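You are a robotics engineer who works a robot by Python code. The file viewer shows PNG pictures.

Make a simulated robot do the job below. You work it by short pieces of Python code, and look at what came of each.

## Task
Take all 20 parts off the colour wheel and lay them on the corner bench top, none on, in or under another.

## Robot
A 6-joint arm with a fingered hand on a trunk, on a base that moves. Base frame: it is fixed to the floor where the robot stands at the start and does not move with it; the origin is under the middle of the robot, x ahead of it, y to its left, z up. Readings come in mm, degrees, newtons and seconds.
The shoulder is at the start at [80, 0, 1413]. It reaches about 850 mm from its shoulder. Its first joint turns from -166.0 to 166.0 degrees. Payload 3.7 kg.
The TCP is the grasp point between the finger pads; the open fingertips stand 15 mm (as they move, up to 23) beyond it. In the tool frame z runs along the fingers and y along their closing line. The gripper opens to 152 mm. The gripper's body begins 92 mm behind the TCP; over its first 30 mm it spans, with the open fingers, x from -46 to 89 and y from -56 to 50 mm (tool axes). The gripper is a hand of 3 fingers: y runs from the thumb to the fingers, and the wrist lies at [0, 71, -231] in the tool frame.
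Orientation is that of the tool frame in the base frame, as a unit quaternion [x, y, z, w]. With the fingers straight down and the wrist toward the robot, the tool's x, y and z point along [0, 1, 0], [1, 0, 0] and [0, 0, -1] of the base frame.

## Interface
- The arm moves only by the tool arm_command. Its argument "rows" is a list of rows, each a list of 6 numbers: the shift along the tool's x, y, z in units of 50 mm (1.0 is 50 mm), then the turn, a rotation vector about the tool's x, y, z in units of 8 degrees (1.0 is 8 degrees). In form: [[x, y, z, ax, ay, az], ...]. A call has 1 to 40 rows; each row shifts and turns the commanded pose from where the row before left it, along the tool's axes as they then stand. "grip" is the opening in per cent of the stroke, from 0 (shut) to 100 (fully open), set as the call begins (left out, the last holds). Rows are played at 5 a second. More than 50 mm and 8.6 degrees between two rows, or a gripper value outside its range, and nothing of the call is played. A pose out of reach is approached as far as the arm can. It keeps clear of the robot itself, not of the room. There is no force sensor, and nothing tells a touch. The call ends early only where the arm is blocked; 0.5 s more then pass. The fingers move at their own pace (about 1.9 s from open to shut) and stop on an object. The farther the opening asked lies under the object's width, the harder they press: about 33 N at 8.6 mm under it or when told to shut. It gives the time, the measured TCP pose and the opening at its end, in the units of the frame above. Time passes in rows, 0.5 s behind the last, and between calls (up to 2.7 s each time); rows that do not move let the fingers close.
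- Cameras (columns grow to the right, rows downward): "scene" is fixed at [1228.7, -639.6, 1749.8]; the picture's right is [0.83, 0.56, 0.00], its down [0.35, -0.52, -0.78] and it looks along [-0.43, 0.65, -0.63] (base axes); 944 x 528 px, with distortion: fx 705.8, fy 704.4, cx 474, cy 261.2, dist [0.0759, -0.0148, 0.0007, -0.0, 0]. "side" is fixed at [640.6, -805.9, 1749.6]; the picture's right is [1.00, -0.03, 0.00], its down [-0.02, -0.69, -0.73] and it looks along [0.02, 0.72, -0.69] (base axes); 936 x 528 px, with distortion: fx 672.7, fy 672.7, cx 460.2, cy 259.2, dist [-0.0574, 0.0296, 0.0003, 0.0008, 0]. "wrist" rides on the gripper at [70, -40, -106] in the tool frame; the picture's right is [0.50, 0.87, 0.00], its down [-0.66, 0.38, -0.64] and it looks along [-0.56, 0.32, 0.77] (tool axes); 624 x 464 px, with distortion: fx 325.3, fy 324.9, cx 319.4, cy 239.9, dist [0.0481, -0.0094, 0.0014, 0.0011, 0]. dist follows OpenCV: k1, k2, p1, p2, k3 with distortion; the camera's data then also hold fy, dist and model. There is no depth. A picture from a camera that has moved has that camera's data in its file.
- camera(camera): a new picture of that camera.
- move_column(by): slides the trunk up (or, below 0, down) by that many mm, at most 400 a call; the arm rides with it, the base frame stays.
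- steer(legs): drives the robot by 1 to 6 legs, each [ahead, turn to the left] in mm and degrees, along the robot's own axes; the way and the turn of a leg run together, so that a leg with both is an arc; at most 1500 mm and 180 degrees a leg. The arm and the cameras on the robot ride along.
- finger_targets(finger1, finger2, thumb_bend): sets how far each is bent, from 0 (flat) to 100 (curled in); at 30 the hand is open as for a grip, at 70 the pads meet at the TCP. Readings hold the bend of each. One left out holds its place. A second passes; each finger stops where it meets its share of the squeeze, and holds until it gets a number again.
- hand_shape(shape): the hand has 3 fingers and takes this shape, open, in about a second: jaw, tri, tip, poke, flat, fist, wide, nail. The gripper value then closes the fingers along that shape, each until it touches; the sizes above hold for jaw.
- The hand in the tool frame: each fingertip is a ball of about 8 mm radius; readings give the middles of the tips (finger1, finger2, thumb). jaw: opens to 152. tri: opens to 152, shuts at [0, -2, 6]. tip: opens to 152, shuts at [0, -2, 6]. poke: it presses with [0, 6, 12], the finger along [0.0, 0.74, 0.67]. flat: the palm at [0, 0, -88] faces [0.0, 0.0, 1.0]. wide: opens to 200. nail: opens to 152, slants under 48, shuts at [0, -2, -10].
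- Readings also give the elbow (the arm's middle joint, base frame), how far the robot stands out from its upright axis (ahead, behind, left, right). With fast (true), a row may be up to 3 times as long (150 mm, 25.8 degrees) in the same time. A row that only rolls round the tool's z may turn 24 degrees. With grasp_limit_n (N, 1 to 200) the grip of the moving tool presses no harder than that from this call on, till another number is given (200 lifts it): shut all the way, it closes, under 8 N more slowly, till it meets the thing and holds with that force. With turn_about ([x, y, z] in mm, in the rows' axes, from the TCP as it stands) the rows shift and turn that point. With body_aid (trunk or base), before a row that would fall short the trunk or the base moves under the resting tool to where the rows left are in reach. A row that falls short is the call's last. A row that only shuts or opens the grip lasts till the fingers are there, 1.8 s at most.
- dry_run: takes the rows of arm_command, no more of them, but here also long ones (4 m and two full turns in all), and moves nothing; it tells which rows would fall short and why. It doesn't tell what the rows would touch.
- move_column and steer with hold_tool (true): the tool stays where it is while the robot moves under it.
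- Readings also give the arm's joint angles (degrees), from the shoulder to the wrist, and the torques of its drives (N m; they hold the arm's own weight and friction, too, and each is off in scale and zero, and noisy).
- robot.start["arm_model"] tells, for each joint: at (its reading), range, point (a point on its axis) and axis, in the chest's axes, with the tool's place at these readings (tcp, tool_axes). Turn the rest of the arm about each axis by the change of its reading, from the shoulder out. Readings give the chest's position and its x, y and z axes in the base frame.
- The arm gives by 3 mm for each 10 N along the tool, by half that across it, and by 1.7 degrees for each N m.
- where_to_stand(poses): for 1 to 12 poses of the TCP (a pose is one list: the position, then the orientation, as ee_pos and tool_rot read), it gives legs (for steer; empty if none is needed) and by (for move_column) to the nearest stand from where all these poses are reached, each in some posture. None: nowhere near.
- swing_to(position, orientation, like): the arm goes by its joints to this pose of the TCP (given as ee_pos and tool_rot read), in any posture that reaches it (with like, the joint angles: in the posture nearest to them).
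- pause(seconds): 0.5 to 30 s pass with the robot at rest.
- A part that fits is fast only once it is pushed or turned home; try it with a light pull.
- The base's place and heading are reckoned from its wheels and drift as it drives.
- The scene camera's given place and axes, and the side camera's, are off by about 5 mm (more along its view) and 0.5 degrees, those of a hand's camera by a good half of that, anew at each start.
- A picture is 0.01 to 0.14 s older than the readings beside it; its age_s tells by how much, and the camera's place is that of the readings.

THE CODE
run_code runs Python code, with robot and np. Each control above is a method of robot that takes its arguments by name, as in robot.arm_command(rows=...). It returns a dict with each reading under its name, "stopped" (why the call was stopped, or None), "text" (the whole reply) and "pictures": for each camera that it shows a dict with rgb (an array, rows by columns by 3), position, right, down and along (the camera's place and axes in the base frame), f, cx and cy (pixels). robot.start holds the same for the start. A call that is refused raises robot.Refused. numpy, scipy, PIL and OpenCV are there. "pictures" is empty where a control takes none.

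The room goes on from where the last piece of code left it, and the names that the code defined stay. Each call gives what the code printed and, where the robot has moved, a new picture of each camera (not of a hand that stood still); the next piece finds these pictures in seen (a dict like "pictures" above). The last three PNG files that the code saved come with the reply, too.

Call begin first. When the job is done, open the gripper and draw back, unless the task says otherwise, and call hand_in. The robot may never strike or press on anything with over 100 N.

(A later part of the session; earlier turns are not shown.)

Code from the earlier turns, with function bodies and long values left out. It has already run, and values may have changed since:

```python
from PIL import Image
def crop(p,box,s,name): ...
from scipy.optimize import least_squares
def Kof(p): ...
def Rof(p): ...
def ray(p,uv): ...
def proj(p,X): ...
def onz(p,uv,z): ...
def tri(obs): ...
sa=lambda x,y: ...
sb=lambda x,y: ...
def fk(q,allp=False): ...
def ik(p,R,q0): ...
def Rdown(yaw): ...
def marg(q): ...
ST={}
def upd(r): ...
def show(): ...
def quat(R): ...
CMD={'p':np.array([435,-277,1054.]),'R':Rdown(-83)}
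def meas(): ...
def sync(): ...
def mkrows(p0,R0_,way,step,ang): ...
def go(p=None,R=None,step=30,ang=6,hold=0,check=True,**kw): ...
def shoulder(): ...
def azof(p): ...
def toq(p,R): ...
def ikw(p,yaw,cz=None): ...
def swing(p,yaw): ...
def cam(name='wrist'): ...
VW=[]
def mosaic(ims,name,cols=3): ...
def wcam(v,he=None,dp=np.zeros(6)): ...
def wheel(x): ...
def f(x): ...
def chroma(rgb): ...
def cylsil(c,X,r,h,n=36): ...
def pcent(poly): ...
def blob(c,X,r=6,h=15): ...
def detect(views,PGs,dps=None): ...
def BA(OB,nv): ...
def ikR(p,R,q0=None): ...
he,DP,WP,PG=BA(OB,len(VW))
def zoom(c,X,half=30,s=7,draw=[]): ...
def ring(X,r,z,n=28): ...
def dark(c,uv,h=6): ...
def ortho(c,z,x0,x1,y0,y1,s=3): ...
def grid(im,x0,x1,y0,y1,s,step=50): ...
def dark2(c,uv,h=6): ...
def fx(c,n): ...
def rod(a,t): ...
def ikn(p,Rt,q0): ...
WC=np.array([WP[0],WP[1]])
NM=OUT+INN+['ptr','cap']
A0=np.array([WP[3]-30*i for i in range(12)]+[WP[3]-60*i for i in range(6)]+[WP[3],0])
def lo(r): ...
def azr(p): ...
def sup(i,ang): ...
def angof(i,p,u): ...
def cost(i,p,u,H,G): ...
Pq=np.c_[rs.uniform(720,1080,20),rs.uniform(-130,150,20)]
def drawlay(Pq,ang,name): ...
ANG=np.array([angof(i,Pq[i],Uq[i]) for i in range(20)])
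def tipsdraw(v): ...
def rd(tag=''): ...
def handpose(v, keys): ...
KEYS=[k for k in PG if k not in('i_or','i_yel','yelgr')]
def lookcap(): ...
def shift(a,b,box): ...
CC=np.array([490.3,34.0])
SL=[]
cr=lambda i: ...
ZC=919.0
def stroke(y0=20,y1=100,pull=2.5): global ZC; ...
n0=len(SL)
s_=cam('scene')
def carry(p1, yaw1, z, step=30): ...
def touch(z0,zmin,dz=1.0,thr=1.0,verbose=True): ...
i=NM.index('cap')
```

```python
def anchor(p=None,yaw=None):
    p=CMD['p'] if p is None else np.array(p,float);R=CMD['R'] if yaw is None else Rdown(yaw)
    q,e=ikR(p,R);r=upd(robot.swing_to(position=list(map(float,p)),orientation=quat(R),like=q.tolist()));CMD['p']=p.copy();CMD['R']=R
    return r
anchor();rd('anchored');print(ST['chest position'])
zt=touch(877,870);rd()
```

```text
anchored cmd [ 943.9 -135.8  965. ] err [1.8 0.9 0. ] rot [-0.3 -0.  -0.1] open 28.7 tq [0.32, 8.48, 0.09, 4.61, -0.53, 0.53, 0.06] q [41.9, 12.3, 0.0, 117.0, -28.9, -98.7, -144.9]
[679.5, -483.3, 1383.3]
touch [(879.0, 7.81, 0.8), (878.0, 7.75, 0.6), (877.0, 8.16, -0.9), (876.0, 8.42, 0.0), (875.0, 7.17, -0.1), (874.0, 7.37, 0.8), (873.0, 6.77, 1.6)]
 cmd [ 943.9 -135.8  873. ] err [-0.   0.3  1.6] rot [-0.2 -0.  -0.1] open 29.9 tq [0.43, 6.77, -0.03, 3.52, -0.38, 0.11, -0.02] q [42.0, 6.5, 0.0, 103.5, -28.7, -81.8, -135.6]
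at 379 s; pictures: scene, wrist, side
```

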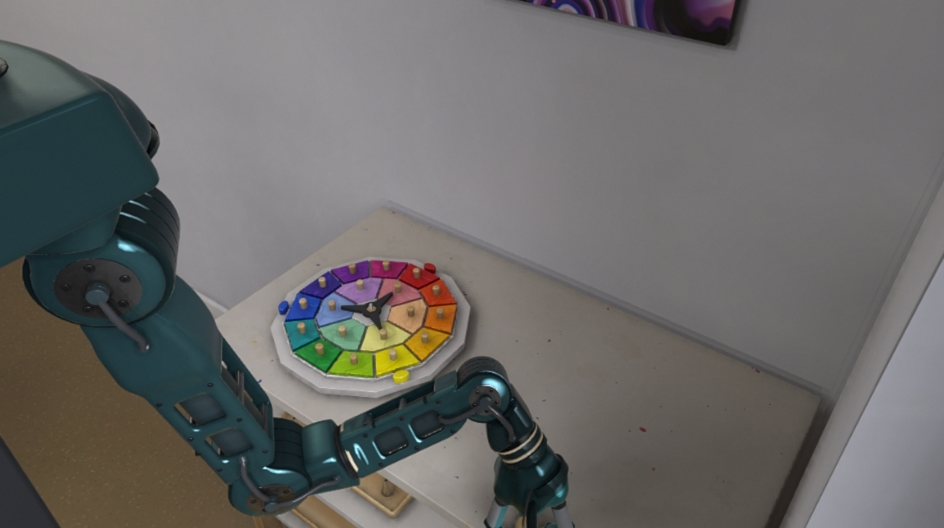

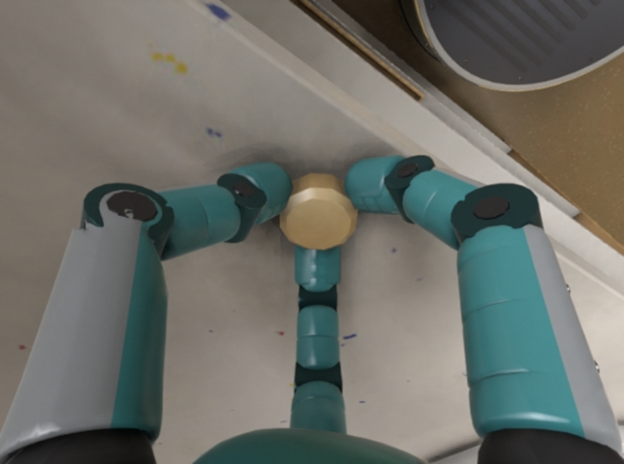

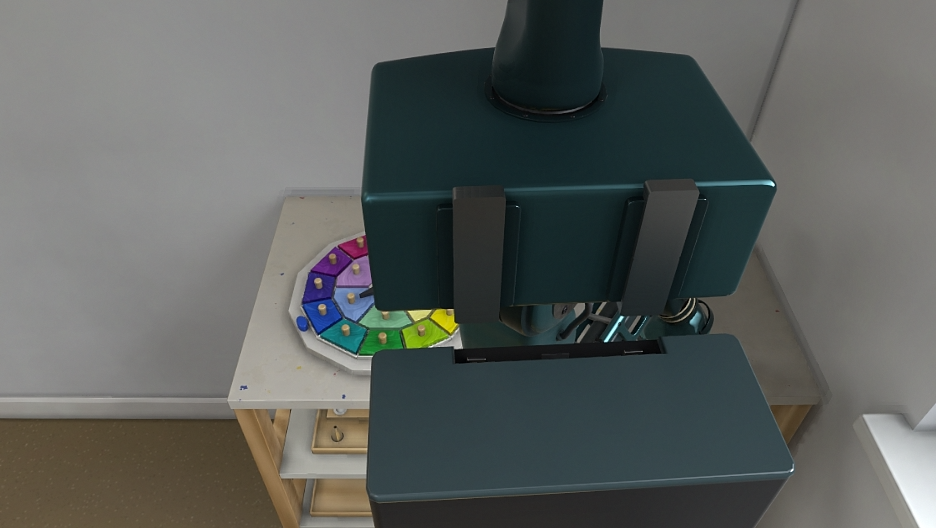

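```python
p=CMD['p'].copy();go([p[0],p[1],875]);go(grip=28,hold=4);go([p[0],p[1],895],step=5);go([p[0],p[1],965],step=25);c1=cam()
go([600,40,975],55,grip=60);anchor([540,33,965],60);PV=[cam()]
for p_,y_ in (([500,0,955],40),([490,70,955],90)):
    go(p_,y_,hold=1);PV.append(cam())
ims=[]
for v in PV:
    d,n_=handpose(v,KEYS);print(d,n_);c=wcam(v,dp=d);v['c']=c
    ims.append(zoom(c,np.r_[WC,899],half=75,s=4,draw=[(ring(WC,17,902),(0,255,255)),(ring(WC,17,891),(255,0,0))]))
mosaic(ims,'a.png',3);Image.fromarray(c1['rgb']).save('b.png')
```

```text
[-0.9  0.7  0.3 -0.  -0.4  0.4] 7
[-0.8  0.8  0.7  0.1 -0.3  0.8] 7
[-1.3  0.6  0.2  0.1 -0.   0.6] 3
at 392 s; pictures: scene, wrist, side, a.png, b.png
```

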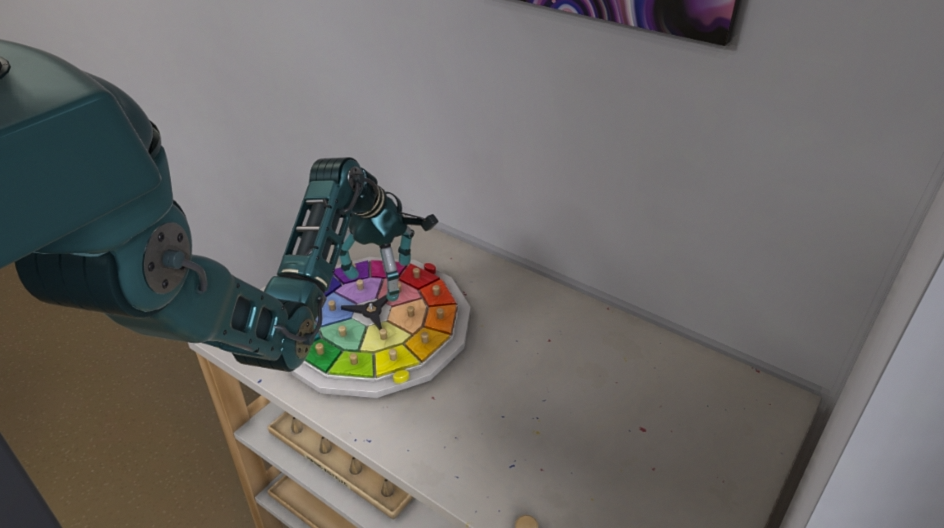

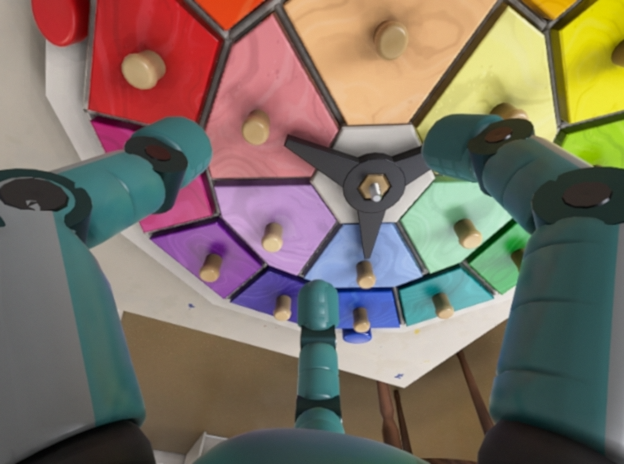

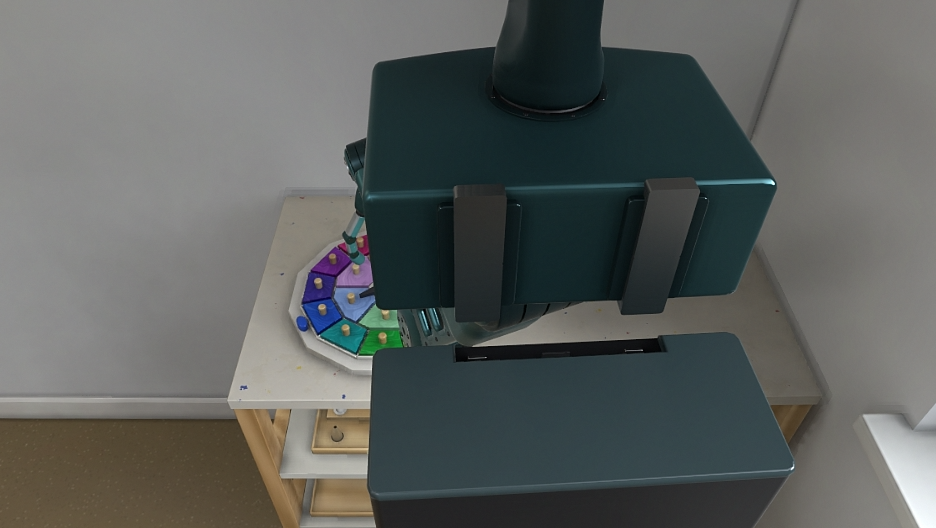

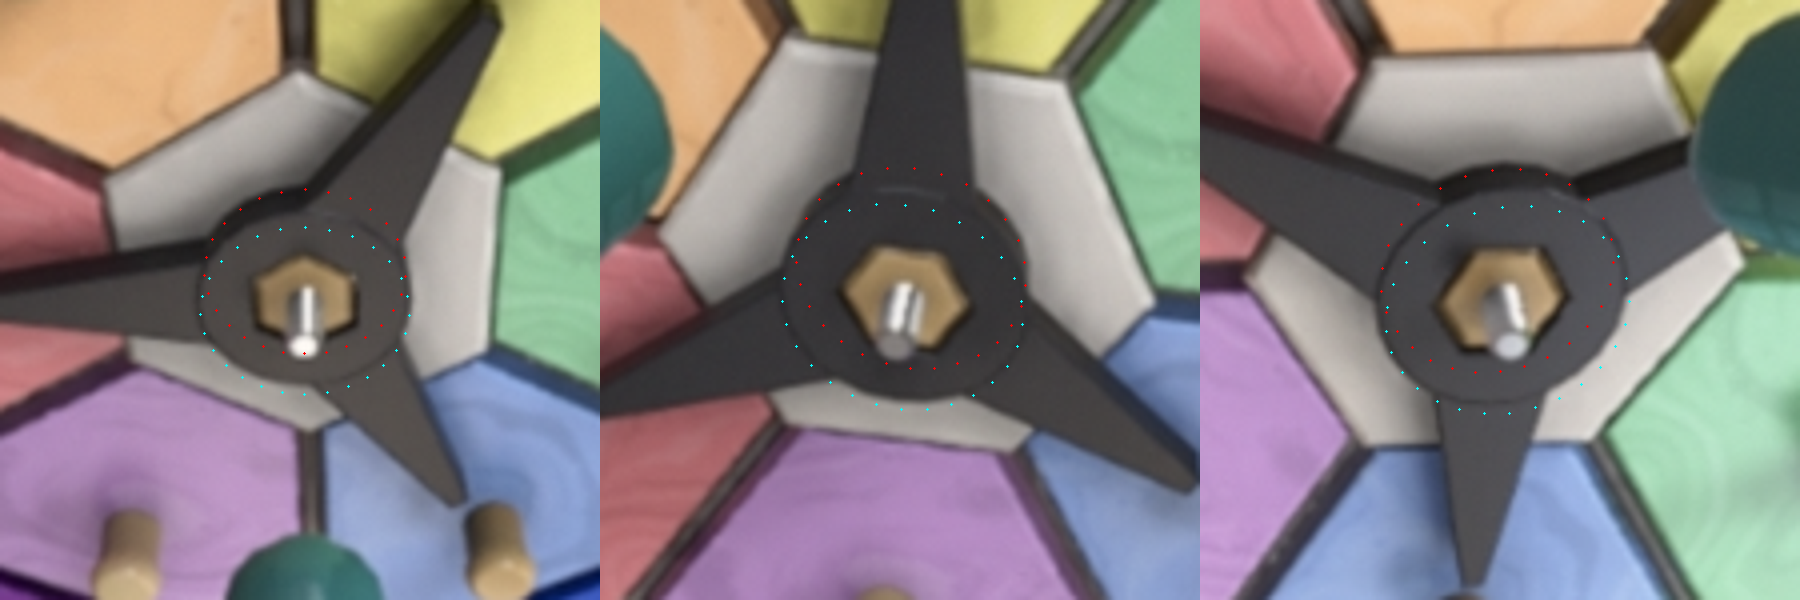

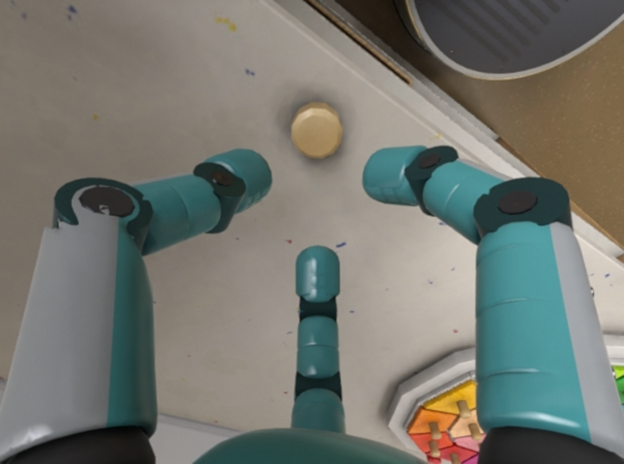

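```python
def refit(views,keys):
    global WP,PG,WC
    for it in range(2):
        OB=detect(views,{k:PG[k] for k in keys});nv=len(views)
        def f(x):
            w=WP.copy();w[0]+=x[0];w[1]+=x[1];w[3]+=x[2];d=wheel(w);dp=x[3:].reshape(nv,6)
            return np.r_[np.concatenate([proj(wcam(views[i],dp=dp[i]),d[k])-u for i,k,u,_ in OB])/.5,(dp/[.5,.5,.5,.1,.1,.1]).ravel()]
        r=least_squares(f,np.zeros(3+6*nv),loss='soft_l1',f_scale=2);WP=WP.copy();WP[0]+=r.x[0];WP[1]+=r.x[1];WP[3]+=r.x[2];PG=wheel(WP);WC=WP[:2].copy()
        print('refit',len(OB),r.x[:3].round(2).tolist(),WP,np.sqrt(np.mean(r.fun[:2*len(OB)]**2))*.5)
    return r.x[3:].reshape(nv,6)
for p_,y_ in (([560,30,985],60),([540,100,985],45),([540,130,975],85)):
    go(p_,y_,hold=1,grip=100);PV.append(cam())
go([540,40,1000],60);go(VW[11]['cmd_p']+[-30,0,-25],VW[11]['cmd_R'],hold=1);PV.append(cam());go([540,40,1000],60)
dps=refit(PV,KEYS)
def hexa(R_,z,n=6):
    cs=[np.r_[WC+R_*np.array([np.cos(a),np.sin(a)]),z] for a in np.radians(WP[3]+30+60*np.arange(7))]
    return np.array([a+(b-a)*t for a,b in zip(cs,cs[1:]) for t in np.arange(n)/n])
ims=[]
for j in (0,1,2,6):
    c=wcam(PV[j],dp=dps[j]);ims.append(zoom(c,np.r_[WC,895],half=70,s=6,draw=[(ring(WC,17.7,898.5),(0,255,255)),(ring(WC,17.7,892),(255,0,0)),(hexa(37,889),(0,0,255))]))
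mosaic(ims,'a.png',2)
```

```text
refit 36 [0.25, -0.38, -0.63] [490.   32.8 898.8  91.  125.4  72.1] 0.35057411126641735
refit 36 [0.02, 0.01, 0.04] [490.   32.9 898.8  91.1 125.4  72.1] 0.3171003110030833
at 400 s; pictures: scene, wrist, side, a.png
```

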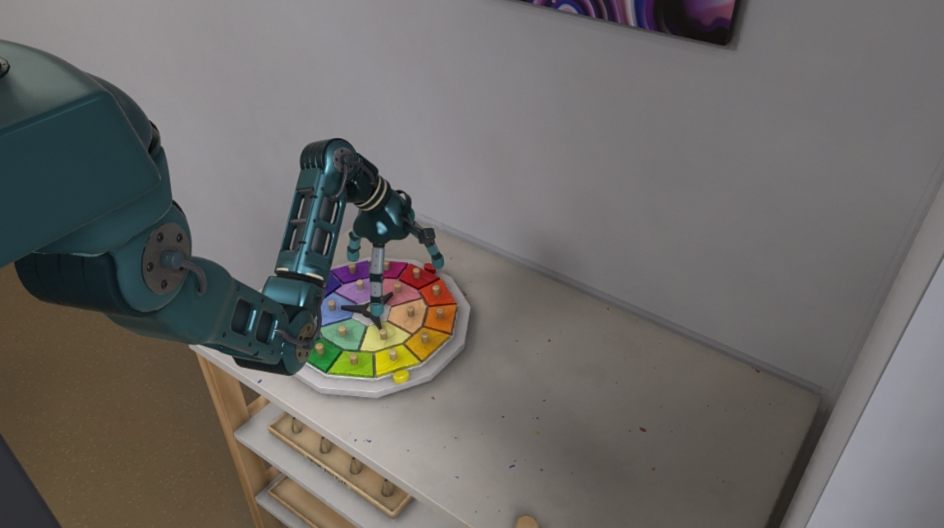

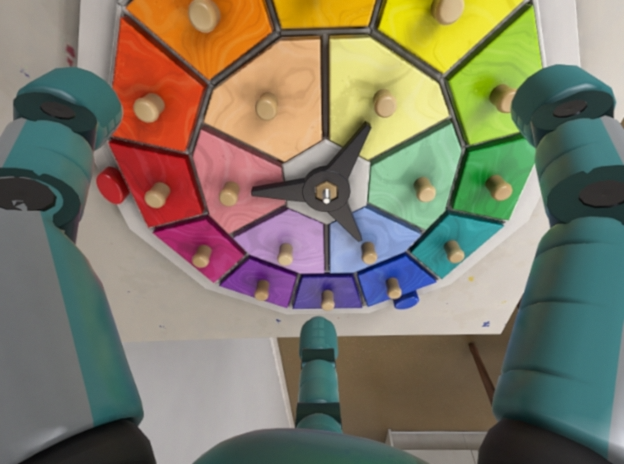

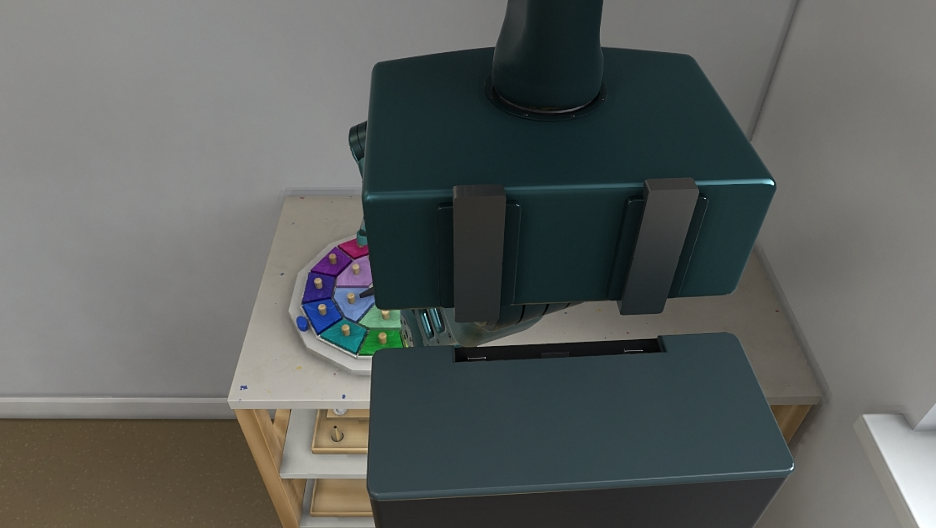

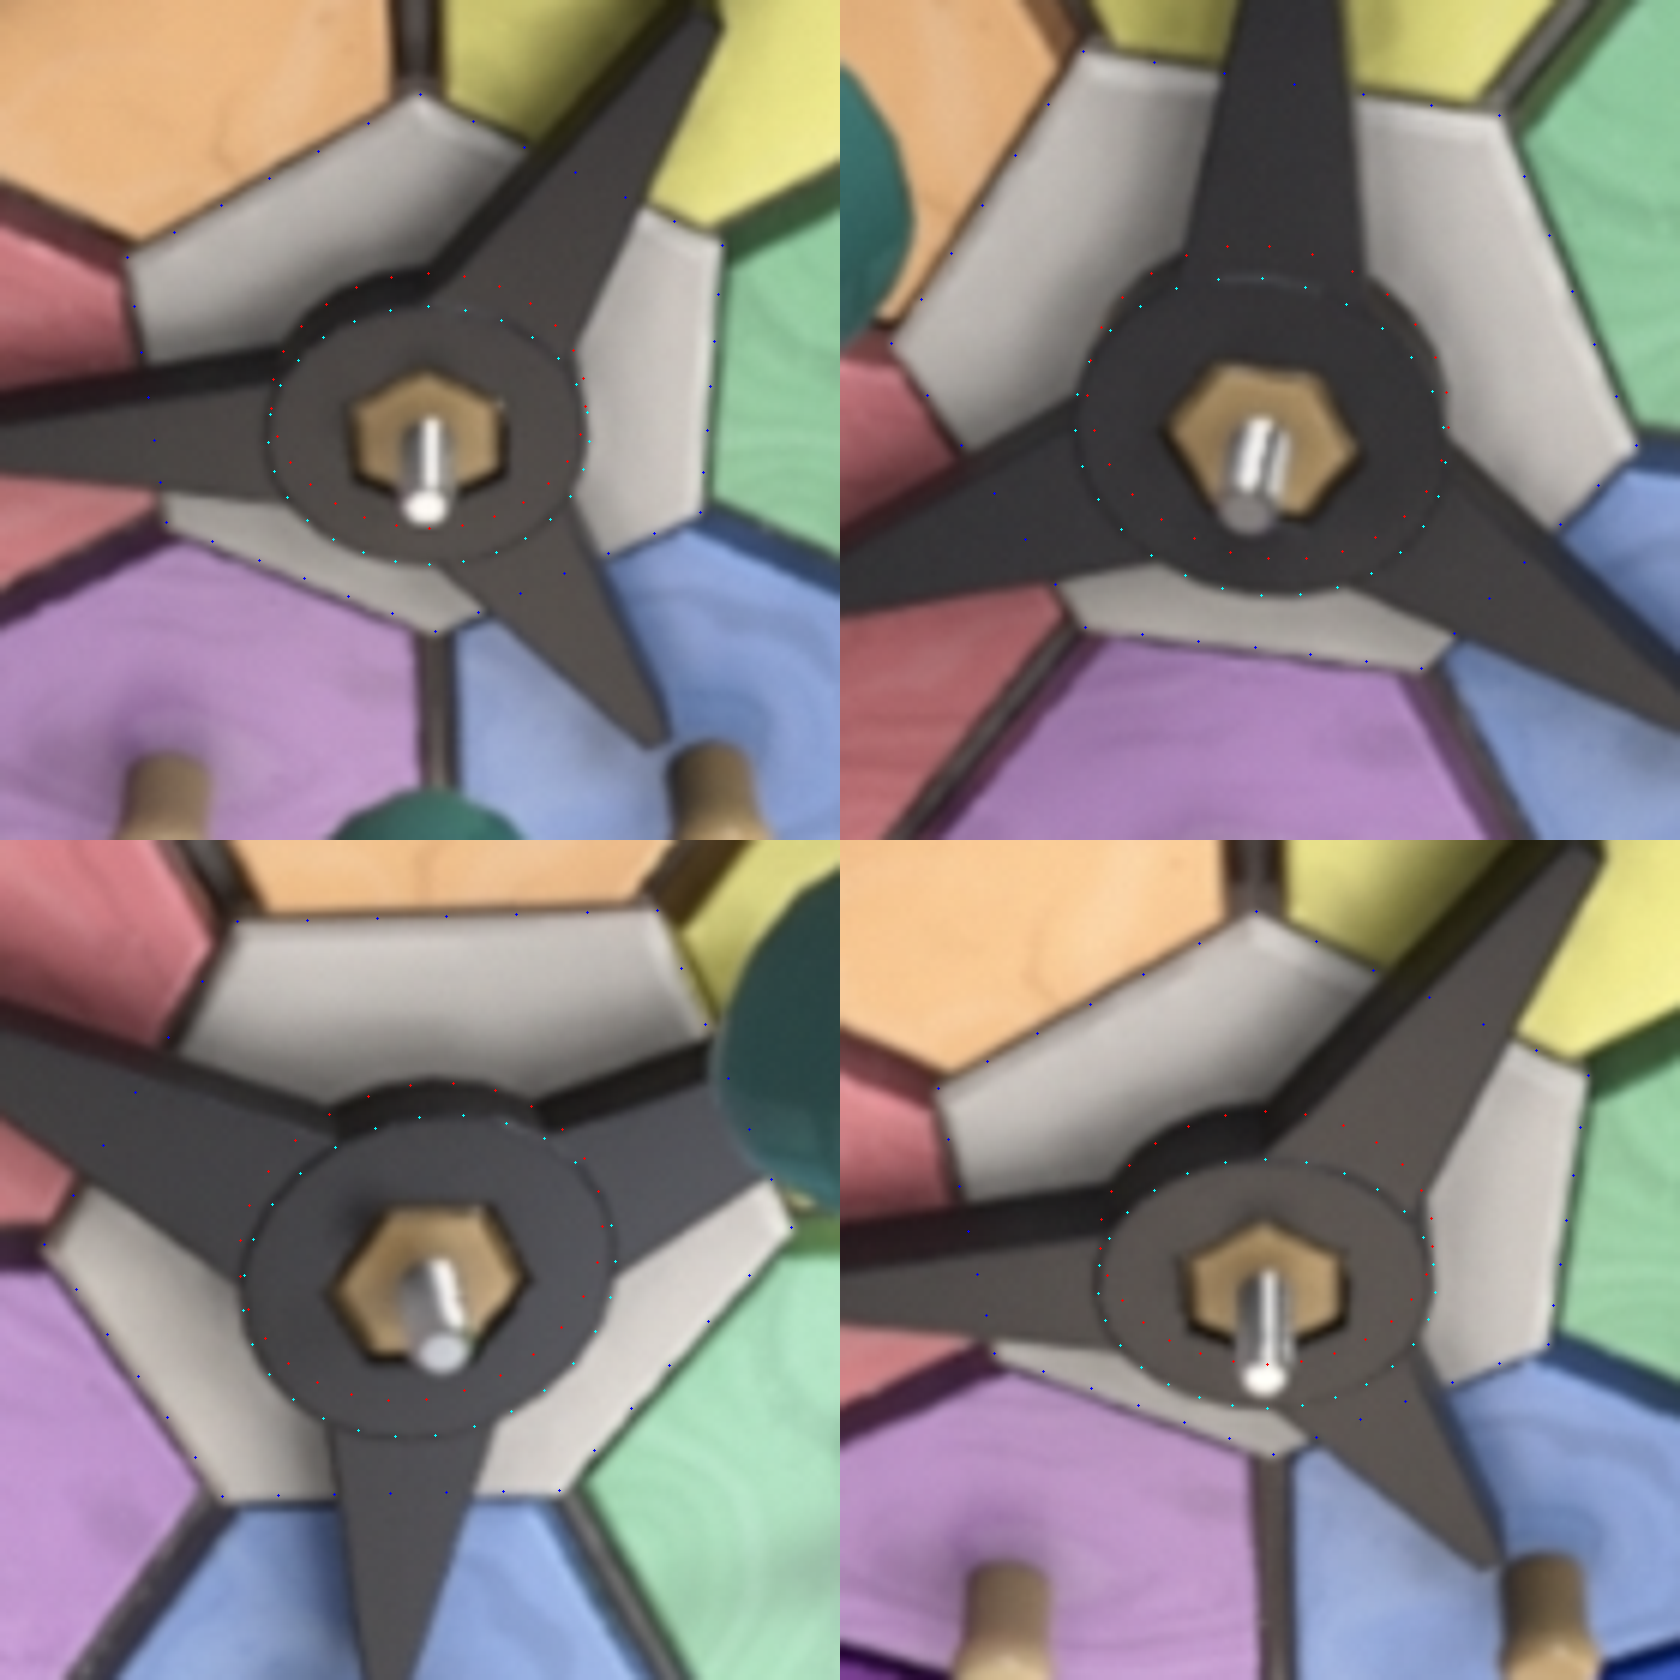

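```python
dl=ANG[18]-A0[18];print('delta',dl,'place rel',33+dl-azr(Pq[18])[0])
go([WC[0]+.3,WC[1]+.3,950],33,grip=29);anchor();rd('above')
go([CMD['p'][0],CMD['p'][1],920],step=10)
zt=touch(907,902,dz=.7,thr=.8);rd();v=cam();print(ST['fingertips'])
```

```text
delta -51.5201809016154 place rel -58.37585490072256
above cmd [490.3  33.2 950. ] err [-0.3 -0.6  0.5] rot [ 0.  -0.2  0.1] open 45.1 tq [0.41, 12.98, 0.02, 4.69, -0.71, 0.2, 0.03] q [-26.7, 32.0, 0.0, 80.7, -42.1, -106.0, -106.4]
touch [(909.0, 12.73, -0.5), (908.3, 12.88, -0.8), (907.5999999999999, 13.03, -0.2), (906.8999999999999, 12.98, -0.4), (906.1999999999998, 12.73, -0.1), (905.4999999999998, 12.94, 0.6), (904.7999999999997, 12.15, 1.2), (904.0999999999997, 11.61, 1.9)]
 cmd [490.3  33.2 904.1] err [ 0.3 -0.2  1.9] rot [ 0.  -0.2  0.1] open 44.2 tq [0.56, 11.61, 0.02, 3.21, -0.4, 0.38, 0.17] q [-26.7, 30.5, 0.0, 73.6, -40.7, -99.6, -100.5]
[[25.6, 15.1, 6.2], [-25.8, 15.0, 6.4], [0.2, -29.4, 5.1]]
at 407 s; pictures: scene, wrist, side
```

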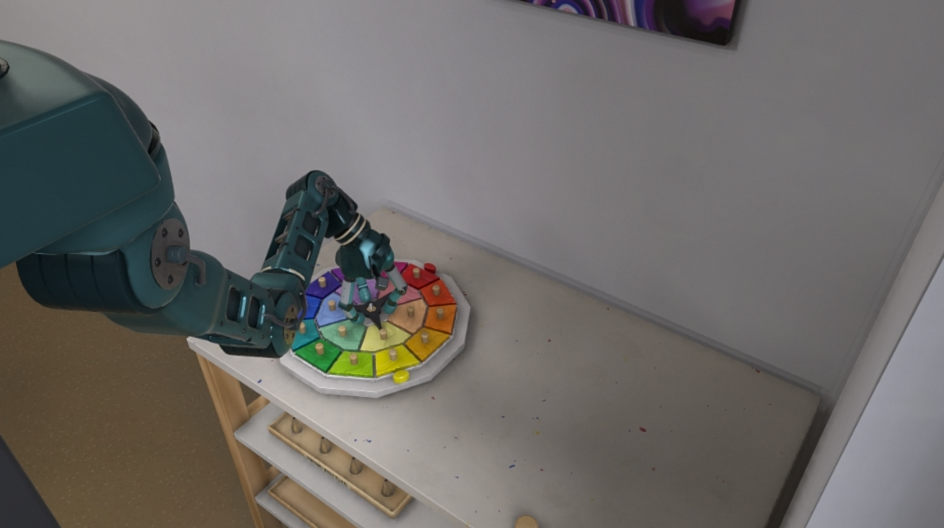

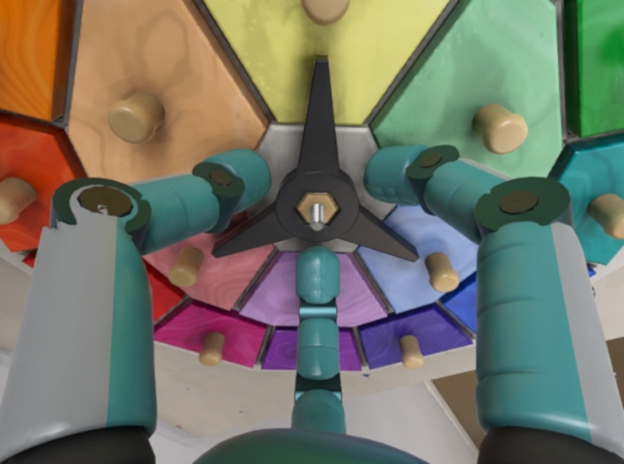

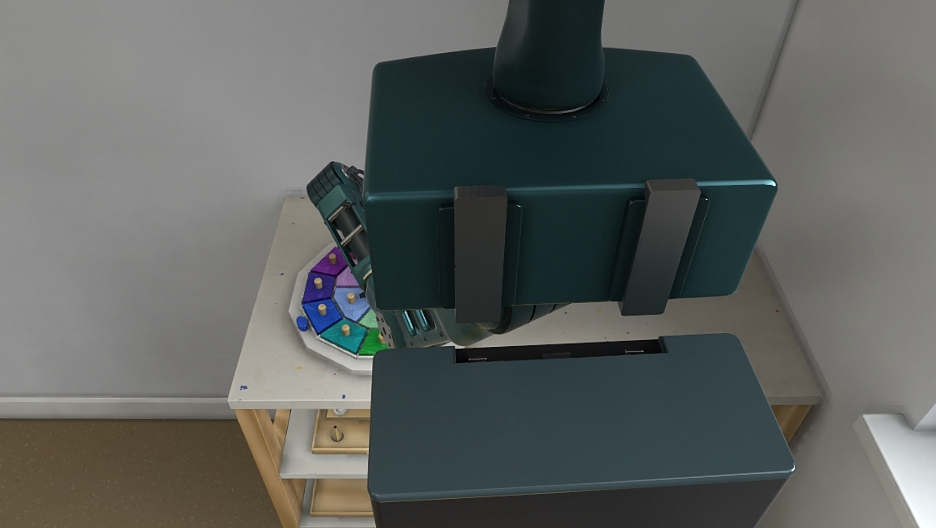

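```python
p=CMD['p'].copy();go([p[0],p[1],905.0],check=False)
go(grip=0,grasp_limit_n=7,hold=8,check=False);rd('shut');print(ST['fingertips']);ims=[cam()['rgb']]
for z in (907,910,914):
    go([p[0],p[1],z],step=1.5,check=False);rd('up');ims.append(cam()['rgb'])
    if ST['joint torques'][1]>16: break
mosaic([np.array(Image.fromarray(i).crop((190,40,450,300)).resize((650,650),Image.BICUBIC)) for i in ims],'a.png',2)
```

```text
shut cmd [490.3  33.2 905. ] err [ 0.1 -0.4  1.3] rot [ 0.1 -0.1  0.1] open 26.8 tq [0.66, 11.38, -0.29, 3.19, -0.52, 0.17, 0.08] q [-26.8, 30.5, 0.0, 73.6, -40.8, -99.6, -100.5]
[[17.6, 10.7, 6.6], [-19.4, 11.5, 5.8], [-0.8, -20.9, 5.7]]
up cmd [490.3  33.2 907. ] err [ 0.1 -0.4 -0.3] rot [ 0.  -0.2  0.1] open 26.6 tq [0.43, 12.16, -0.14, 4.74, -0.71, 0.02, 0.02] q [-26.8, 30.5, 0.0, 73.8, -40.8, -99.8, -100.6]
up cmd [490.3  33.2 910. ] err [ 1.6 -0.9  0.4] rot [ 0.  -0.2  0.1] open 26.5 tq [0.21, 13.1, -0.48, 4.78, -0.84, 0.02, 0.05] q [-26.8, 30.5, 0.0, 74.3, -40.9, -100.2, -101.0]
up cmd [490.3  33.2 914. ] err [-0.5 -1.3 -0.1] rot [ 0.  -0.2  0.1] open 22.2 tq [0.6, 13.14, -0.33, 4.58, -0.73, 0.23, 0.05] q [-26.8, 30.6, 0.0, 75.1, -41.0, -100.9, -101.6]
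at 413 s; pictures: scene, wrist, side, a.png
```

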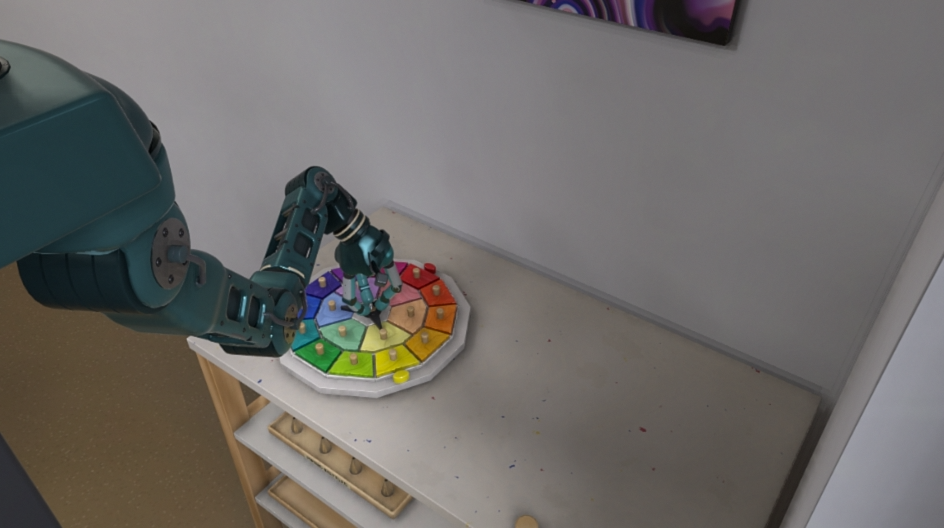

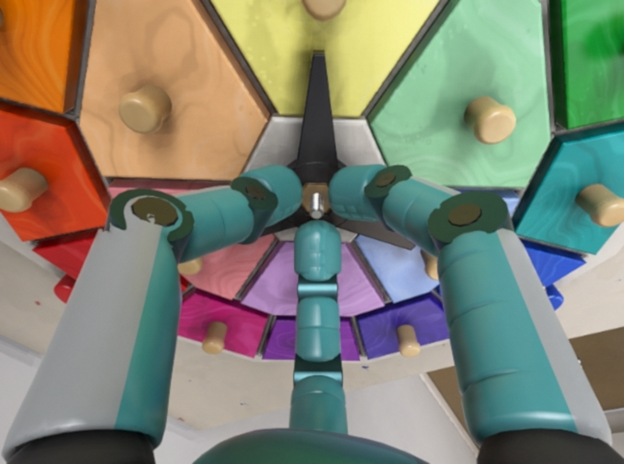

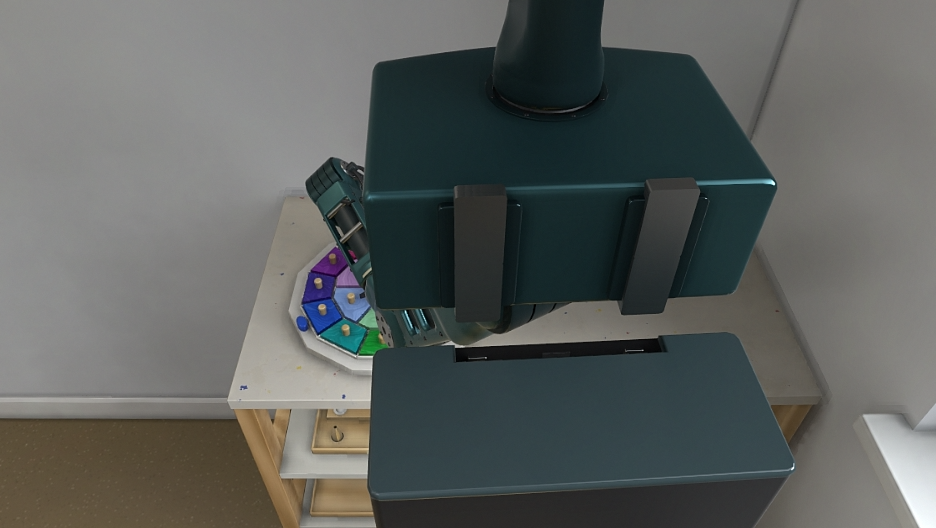

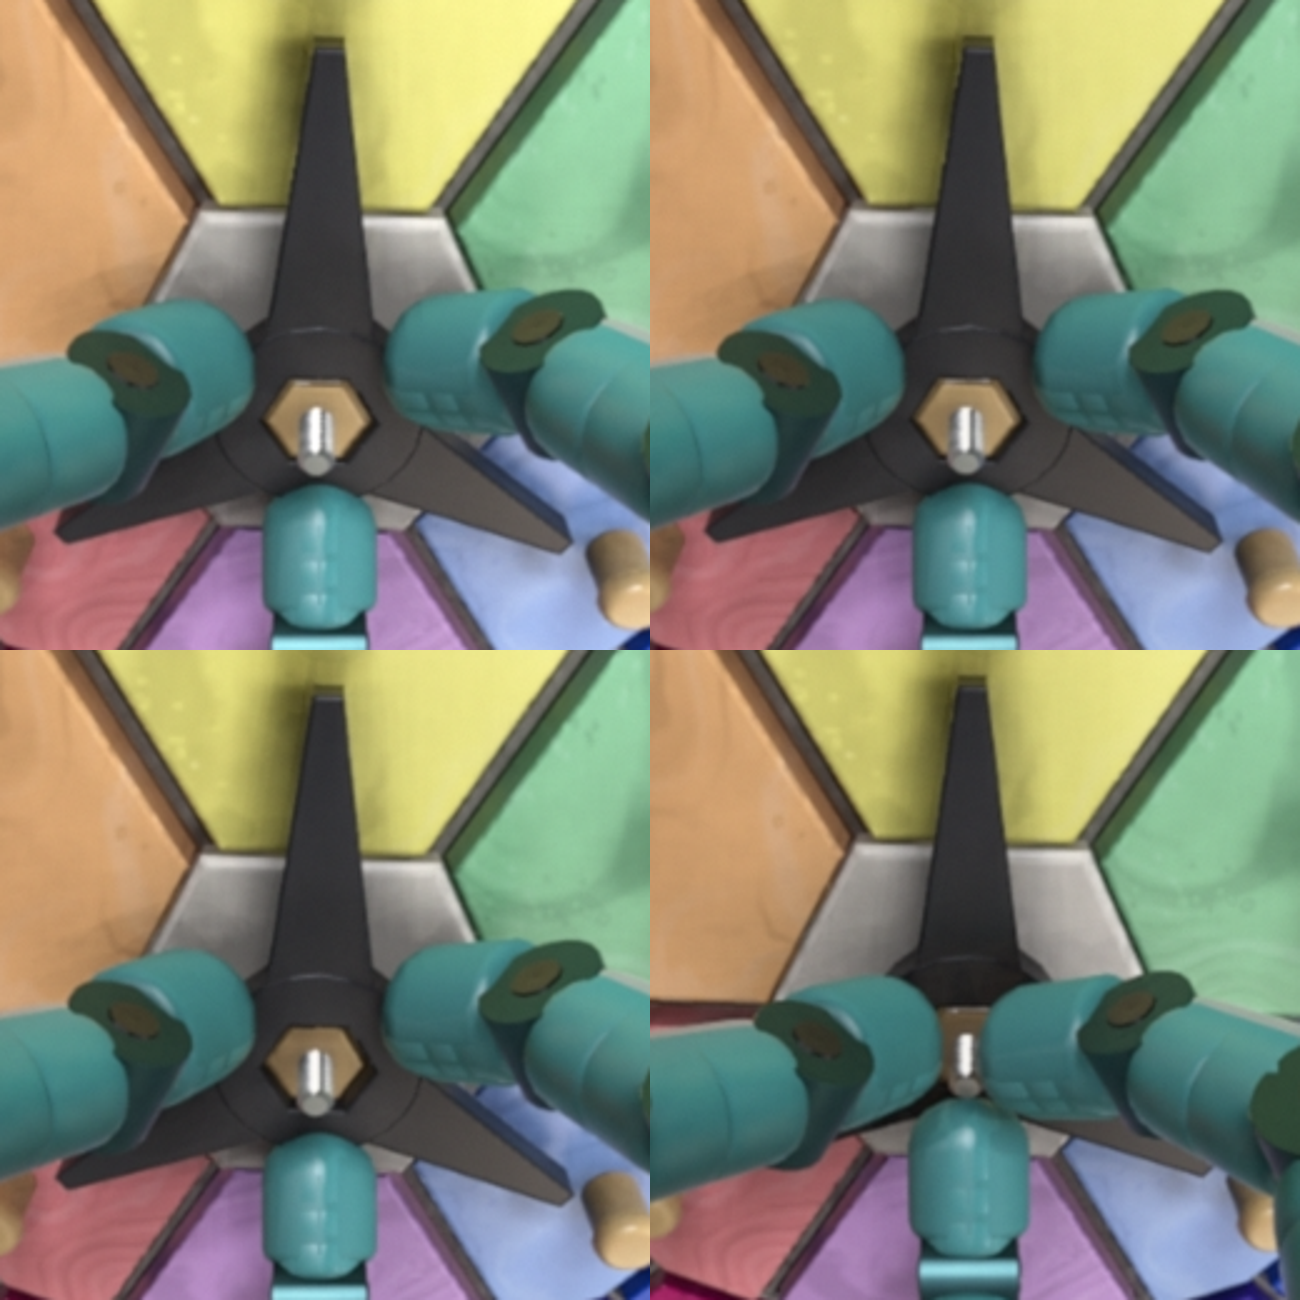

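```python
go(grip=30,hold=4,check=False);go([p[0],p[1],950],step=10)
upd(robot.hand_shape(shape='nail'))
for g in (31,29,27,24,29):
    go(grip=g,hold=6);print(g,ST['opening'],ST['fingertips'])
anchor([WC[0]+.3,WC[1]+.3,945],32)
go([CMD['p'][0],CMD['p'][1],912],step=8,hold=1);rd()
```

```text
31 47.7 [[26.7, 15.9, -10.3], [-27.3, 16.4, -9.9], [0.2, -31.0, -10.0]]
29 43.0 [[26.0, 14.8, -10.2], [-25.9, 14.7, -10.2], [0.3, -30.3, -9.5]]
27 40.5 [[24.6, 14.4, -10.6], [-24.2, 14.0, -10.2], [-0.6, -28.6, -10.2]]
24 35.0 [[23.5, 12.5, -9.8], [-22.8, 13.1, -9.0], [0.3, -25.9, -10.0]]
29 41.3 [[27.6, 15.3, -9.0], [-25.6, 15.2, -9.7], [0.1, -30.9, -9.7]]
 cmd [490.3  33.2 912. ] err [-0.5 -0.6 -0.5] rot [-0.1 -0.1  0. ] open 41.3 tq [0.47, 12.98, -0.45, 4.77, -0.67, 0.2, 0.04] q [-26.8, 30.9, 0.0, 74.2, -41.0, -101.0, -100.4]
at 429 s; pictures: scene, wrist, side
```

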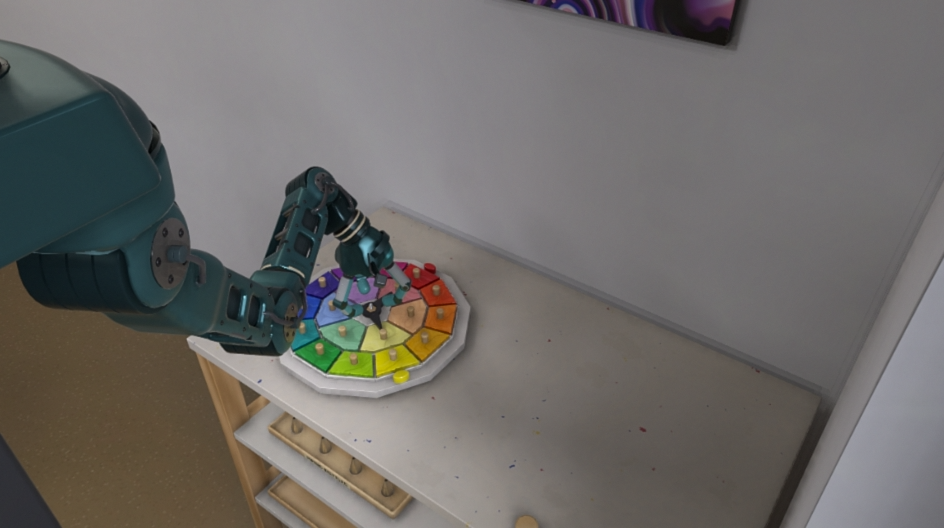

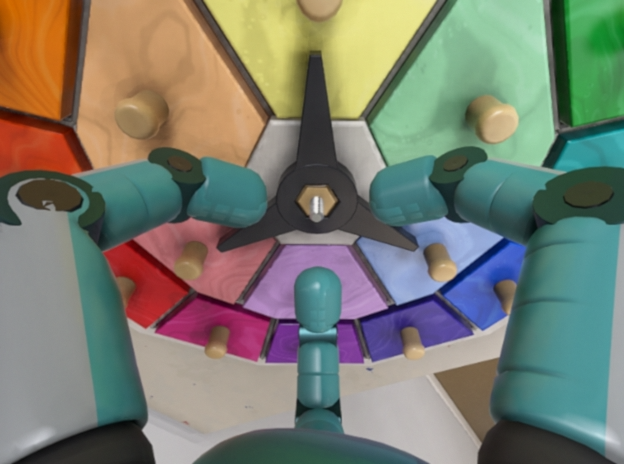

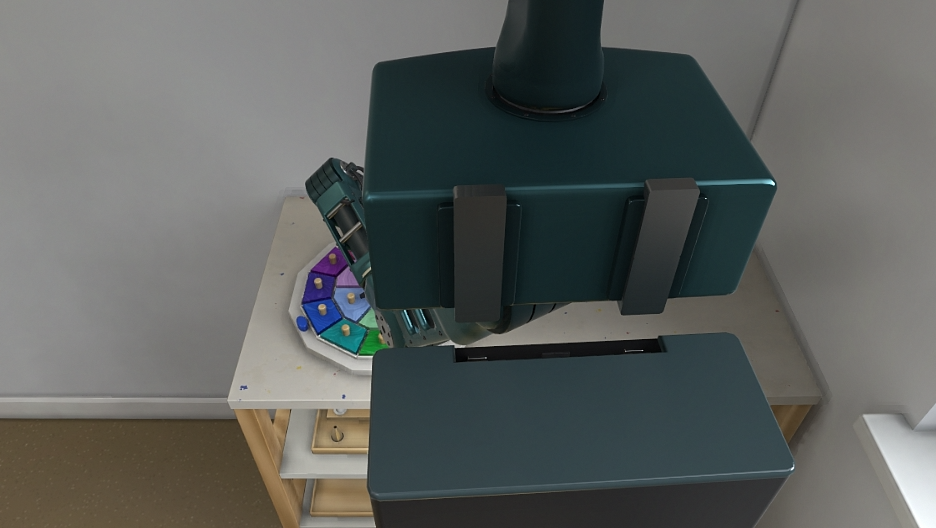

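```python
v=cam();c=wcam(v)
for nme,uv,off in [('dip',(180,163),9),('pip',(45,192),12)]:
    o,d=ray(c,uv);o=CMD['R'].T@(o-CMD['p']);d=CMD['R'].T@d;print(nme,o+d*(off-o[0])/d[0])
crop(cam('scene'),(315,255,425,345),10,'a.png')
```

```text
dip [  9.  -52.2 -15.5]
pip [ 12.  -68.3 -49.1]
at 429 s; pictures: a.png
```

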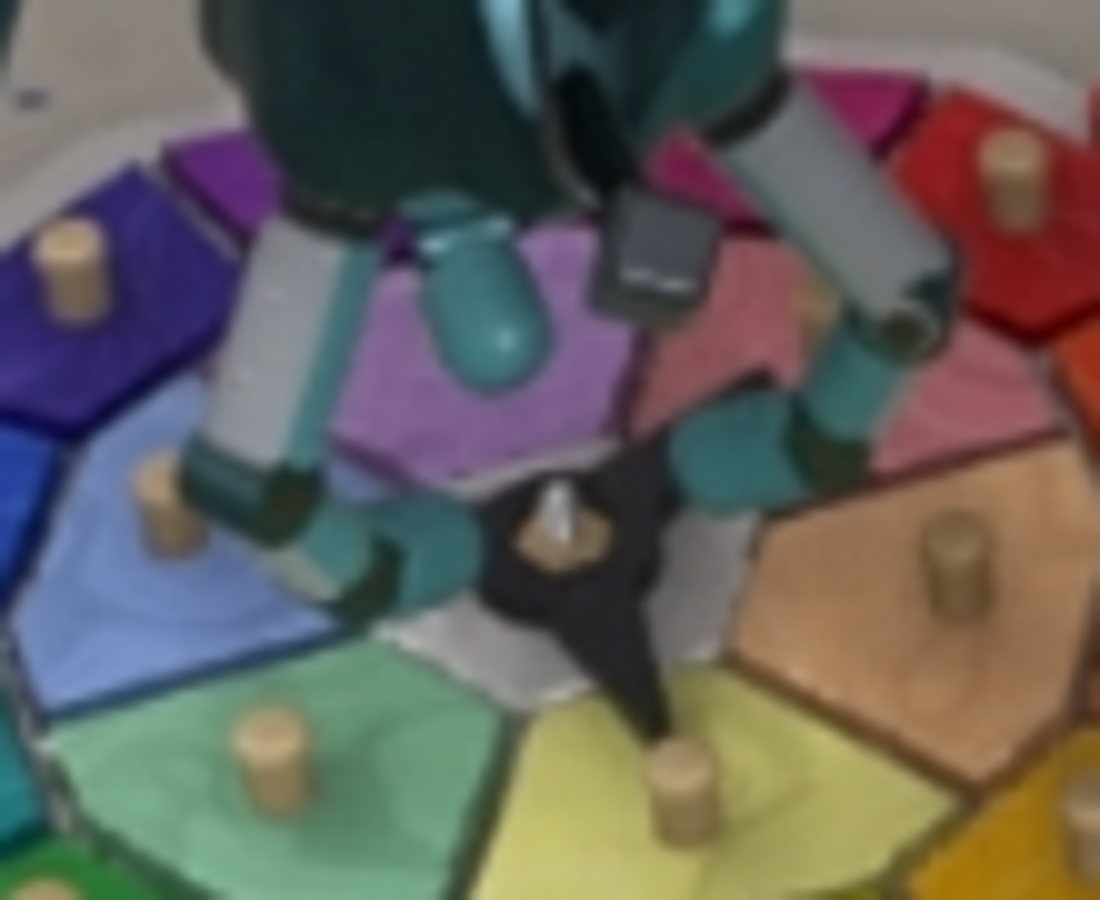

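```python
go(grip=30,hold=4)
zt=touch(896,886,dz=.8,thr=.8);rd();print(ST['fingertips'])
```

```text
touch [(898.0, 13.06, -0.1), (897.2, 13.36, 0.2), (896.4000000000001, 13.14, -0.5), (895.6000000000001, 13.45, -0.1), (894.8000000000002, 13.45, 0.8), (894.0000000000002, 13.23, -0.0), (893.2000000000003, 12.92, 0.8), (892.4000000000003, 13.2, -0.5), (891.6000000000004, 13.18, 0.4), (890.8000000000004, 12.47, 1.1), (890.0000000000005, 13.02, -0.0), (889.2000000000005, 12.54, 0.1), (888.4000000000005, 12.67, 0.6), (887.6000000000006, 12.27, 1.3), (886.8000000000006, 11.67, 1.6)]
 cmd [490.3  33.2 886.8] err [-0.1  1.1  1.6] rot [ 0.2 -0.1  0.1] open 47.4 tq [0.56, 11.67, -0.33, 3.38, -0.49, 0.22, 0.17] q [-26.7, 30.5, 0.0, 69.8, -40.5, -97.3, -97.3]
[[26.5, 15.8, -10.2], [-27.3, 15.5, -10.8], [0.5, -30.9, -9.7]]
at 438 s; pictures: scene, wrist, side
```

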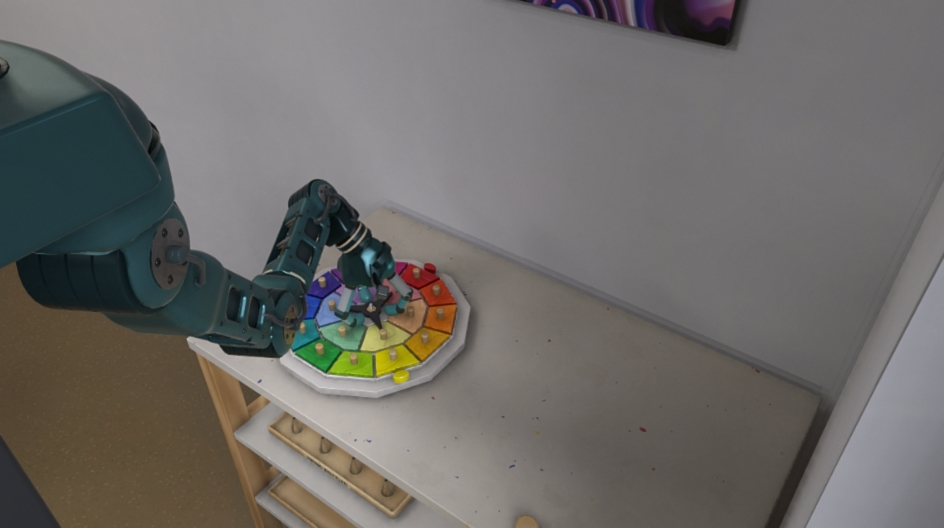

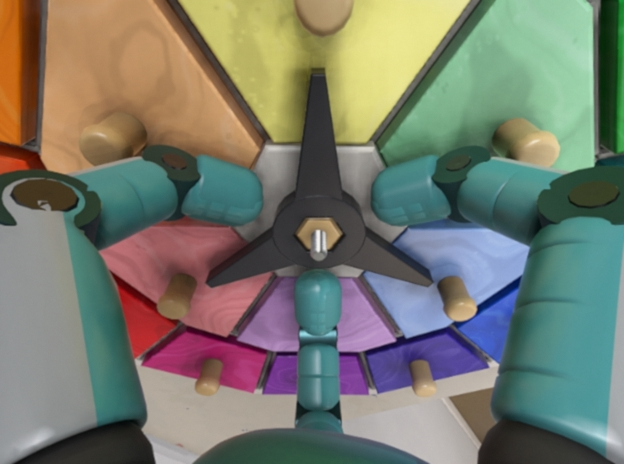

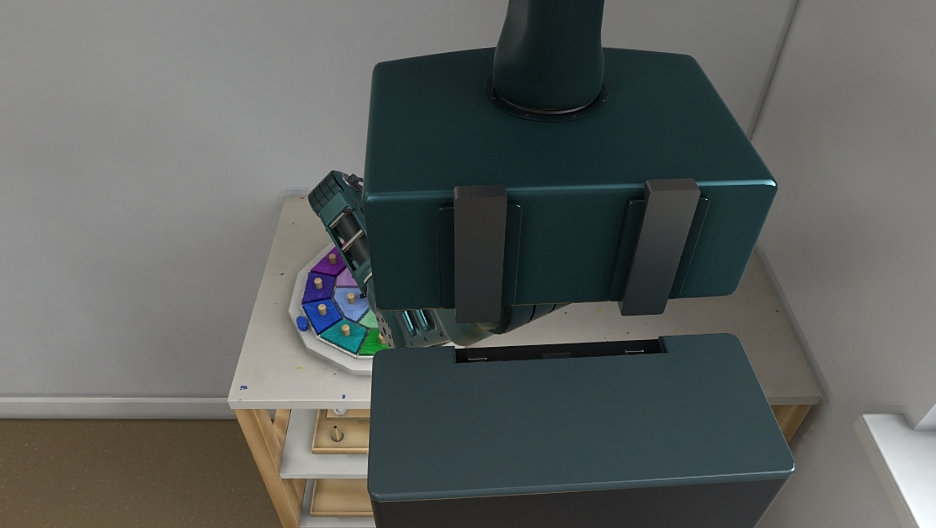

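```python
p=CMD['p'].copy();go([p[0],p[1],887.8],check=False)
go(grip=0,grasp_limit_n=5,hold=8,check=False);rd('shut');print(ST['fingertips']);ims=[cam()['rgb']]
for z in (891,895,900):
    go([p[0],p[1],z],step=2,check=False);rd('up');ims.append(cam()['rgb'])
    if ST['joint torques'][1]>16 or ST['opening']<20: break
print(ST['fingertips'])
mosaic([np.array(Image.fromarray(i).crop((190,50,450,310)).resize((650,650),Image.BICUBIC)) for i in ims],'a.png',2)
```

```text
shut cmd [490.3  33.2 887.8] err [-0.3 -0.4  0.5] rot [ 0.1 -0.1  0.1] open 28.1 tq [0.65, 12.05, -0.02, 4.06, -0.82, 0.11, 0.06] q [-26.8, 30.5, 0.0, 69.8, -40.5, -97.4, -97.2]
[[18.5, 11.5, -10.3], [-18.2, 10.9, -9.9], [0.4, -22.6, -9.2]]
up cmd [490.3  33.2 891. ] err [-1.7  0.1 -0.3] rot [ 0.1 -0.1  0.1] open 27.5 tq [0.59, 12.75, 0.02, 4.86, -0.87, 0.01, -0.01] q [-26.8, 30.4, 0.0, 70.4, -40.6, -97.8, -97.6]
up cmd [490.3  33.2 895. ] err [-1.2  0.1 -0.3] rot [ 0.1 -0.1  0.1] open 27.5 tq [0.55, 13.87, 0.12, 5.11, -0.81, -0.02, -0.06] q [-26.9, 30.5, 0.0, 71.1, -40.6, -98.3, -98.0]
up cmd [490.3  33.2 900. ] err [-0.  -0.2 -1. ] rot [ 0.1 -0.1  0. ] open 27.4 tq [0.09, 13.47, -0.4, 5.2, -0.75, 0.03, -0.01] q [-26.7, 30.5, 0.0, 72.3, -40.7, -99.3, -99.0]
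[[18.5, 11.5, -10.3], [-18.5, 11.4, -10.3], [0.4, -22.6, -9.2]]
at 443 s; pictures: scene, wrist, side, a.png
```

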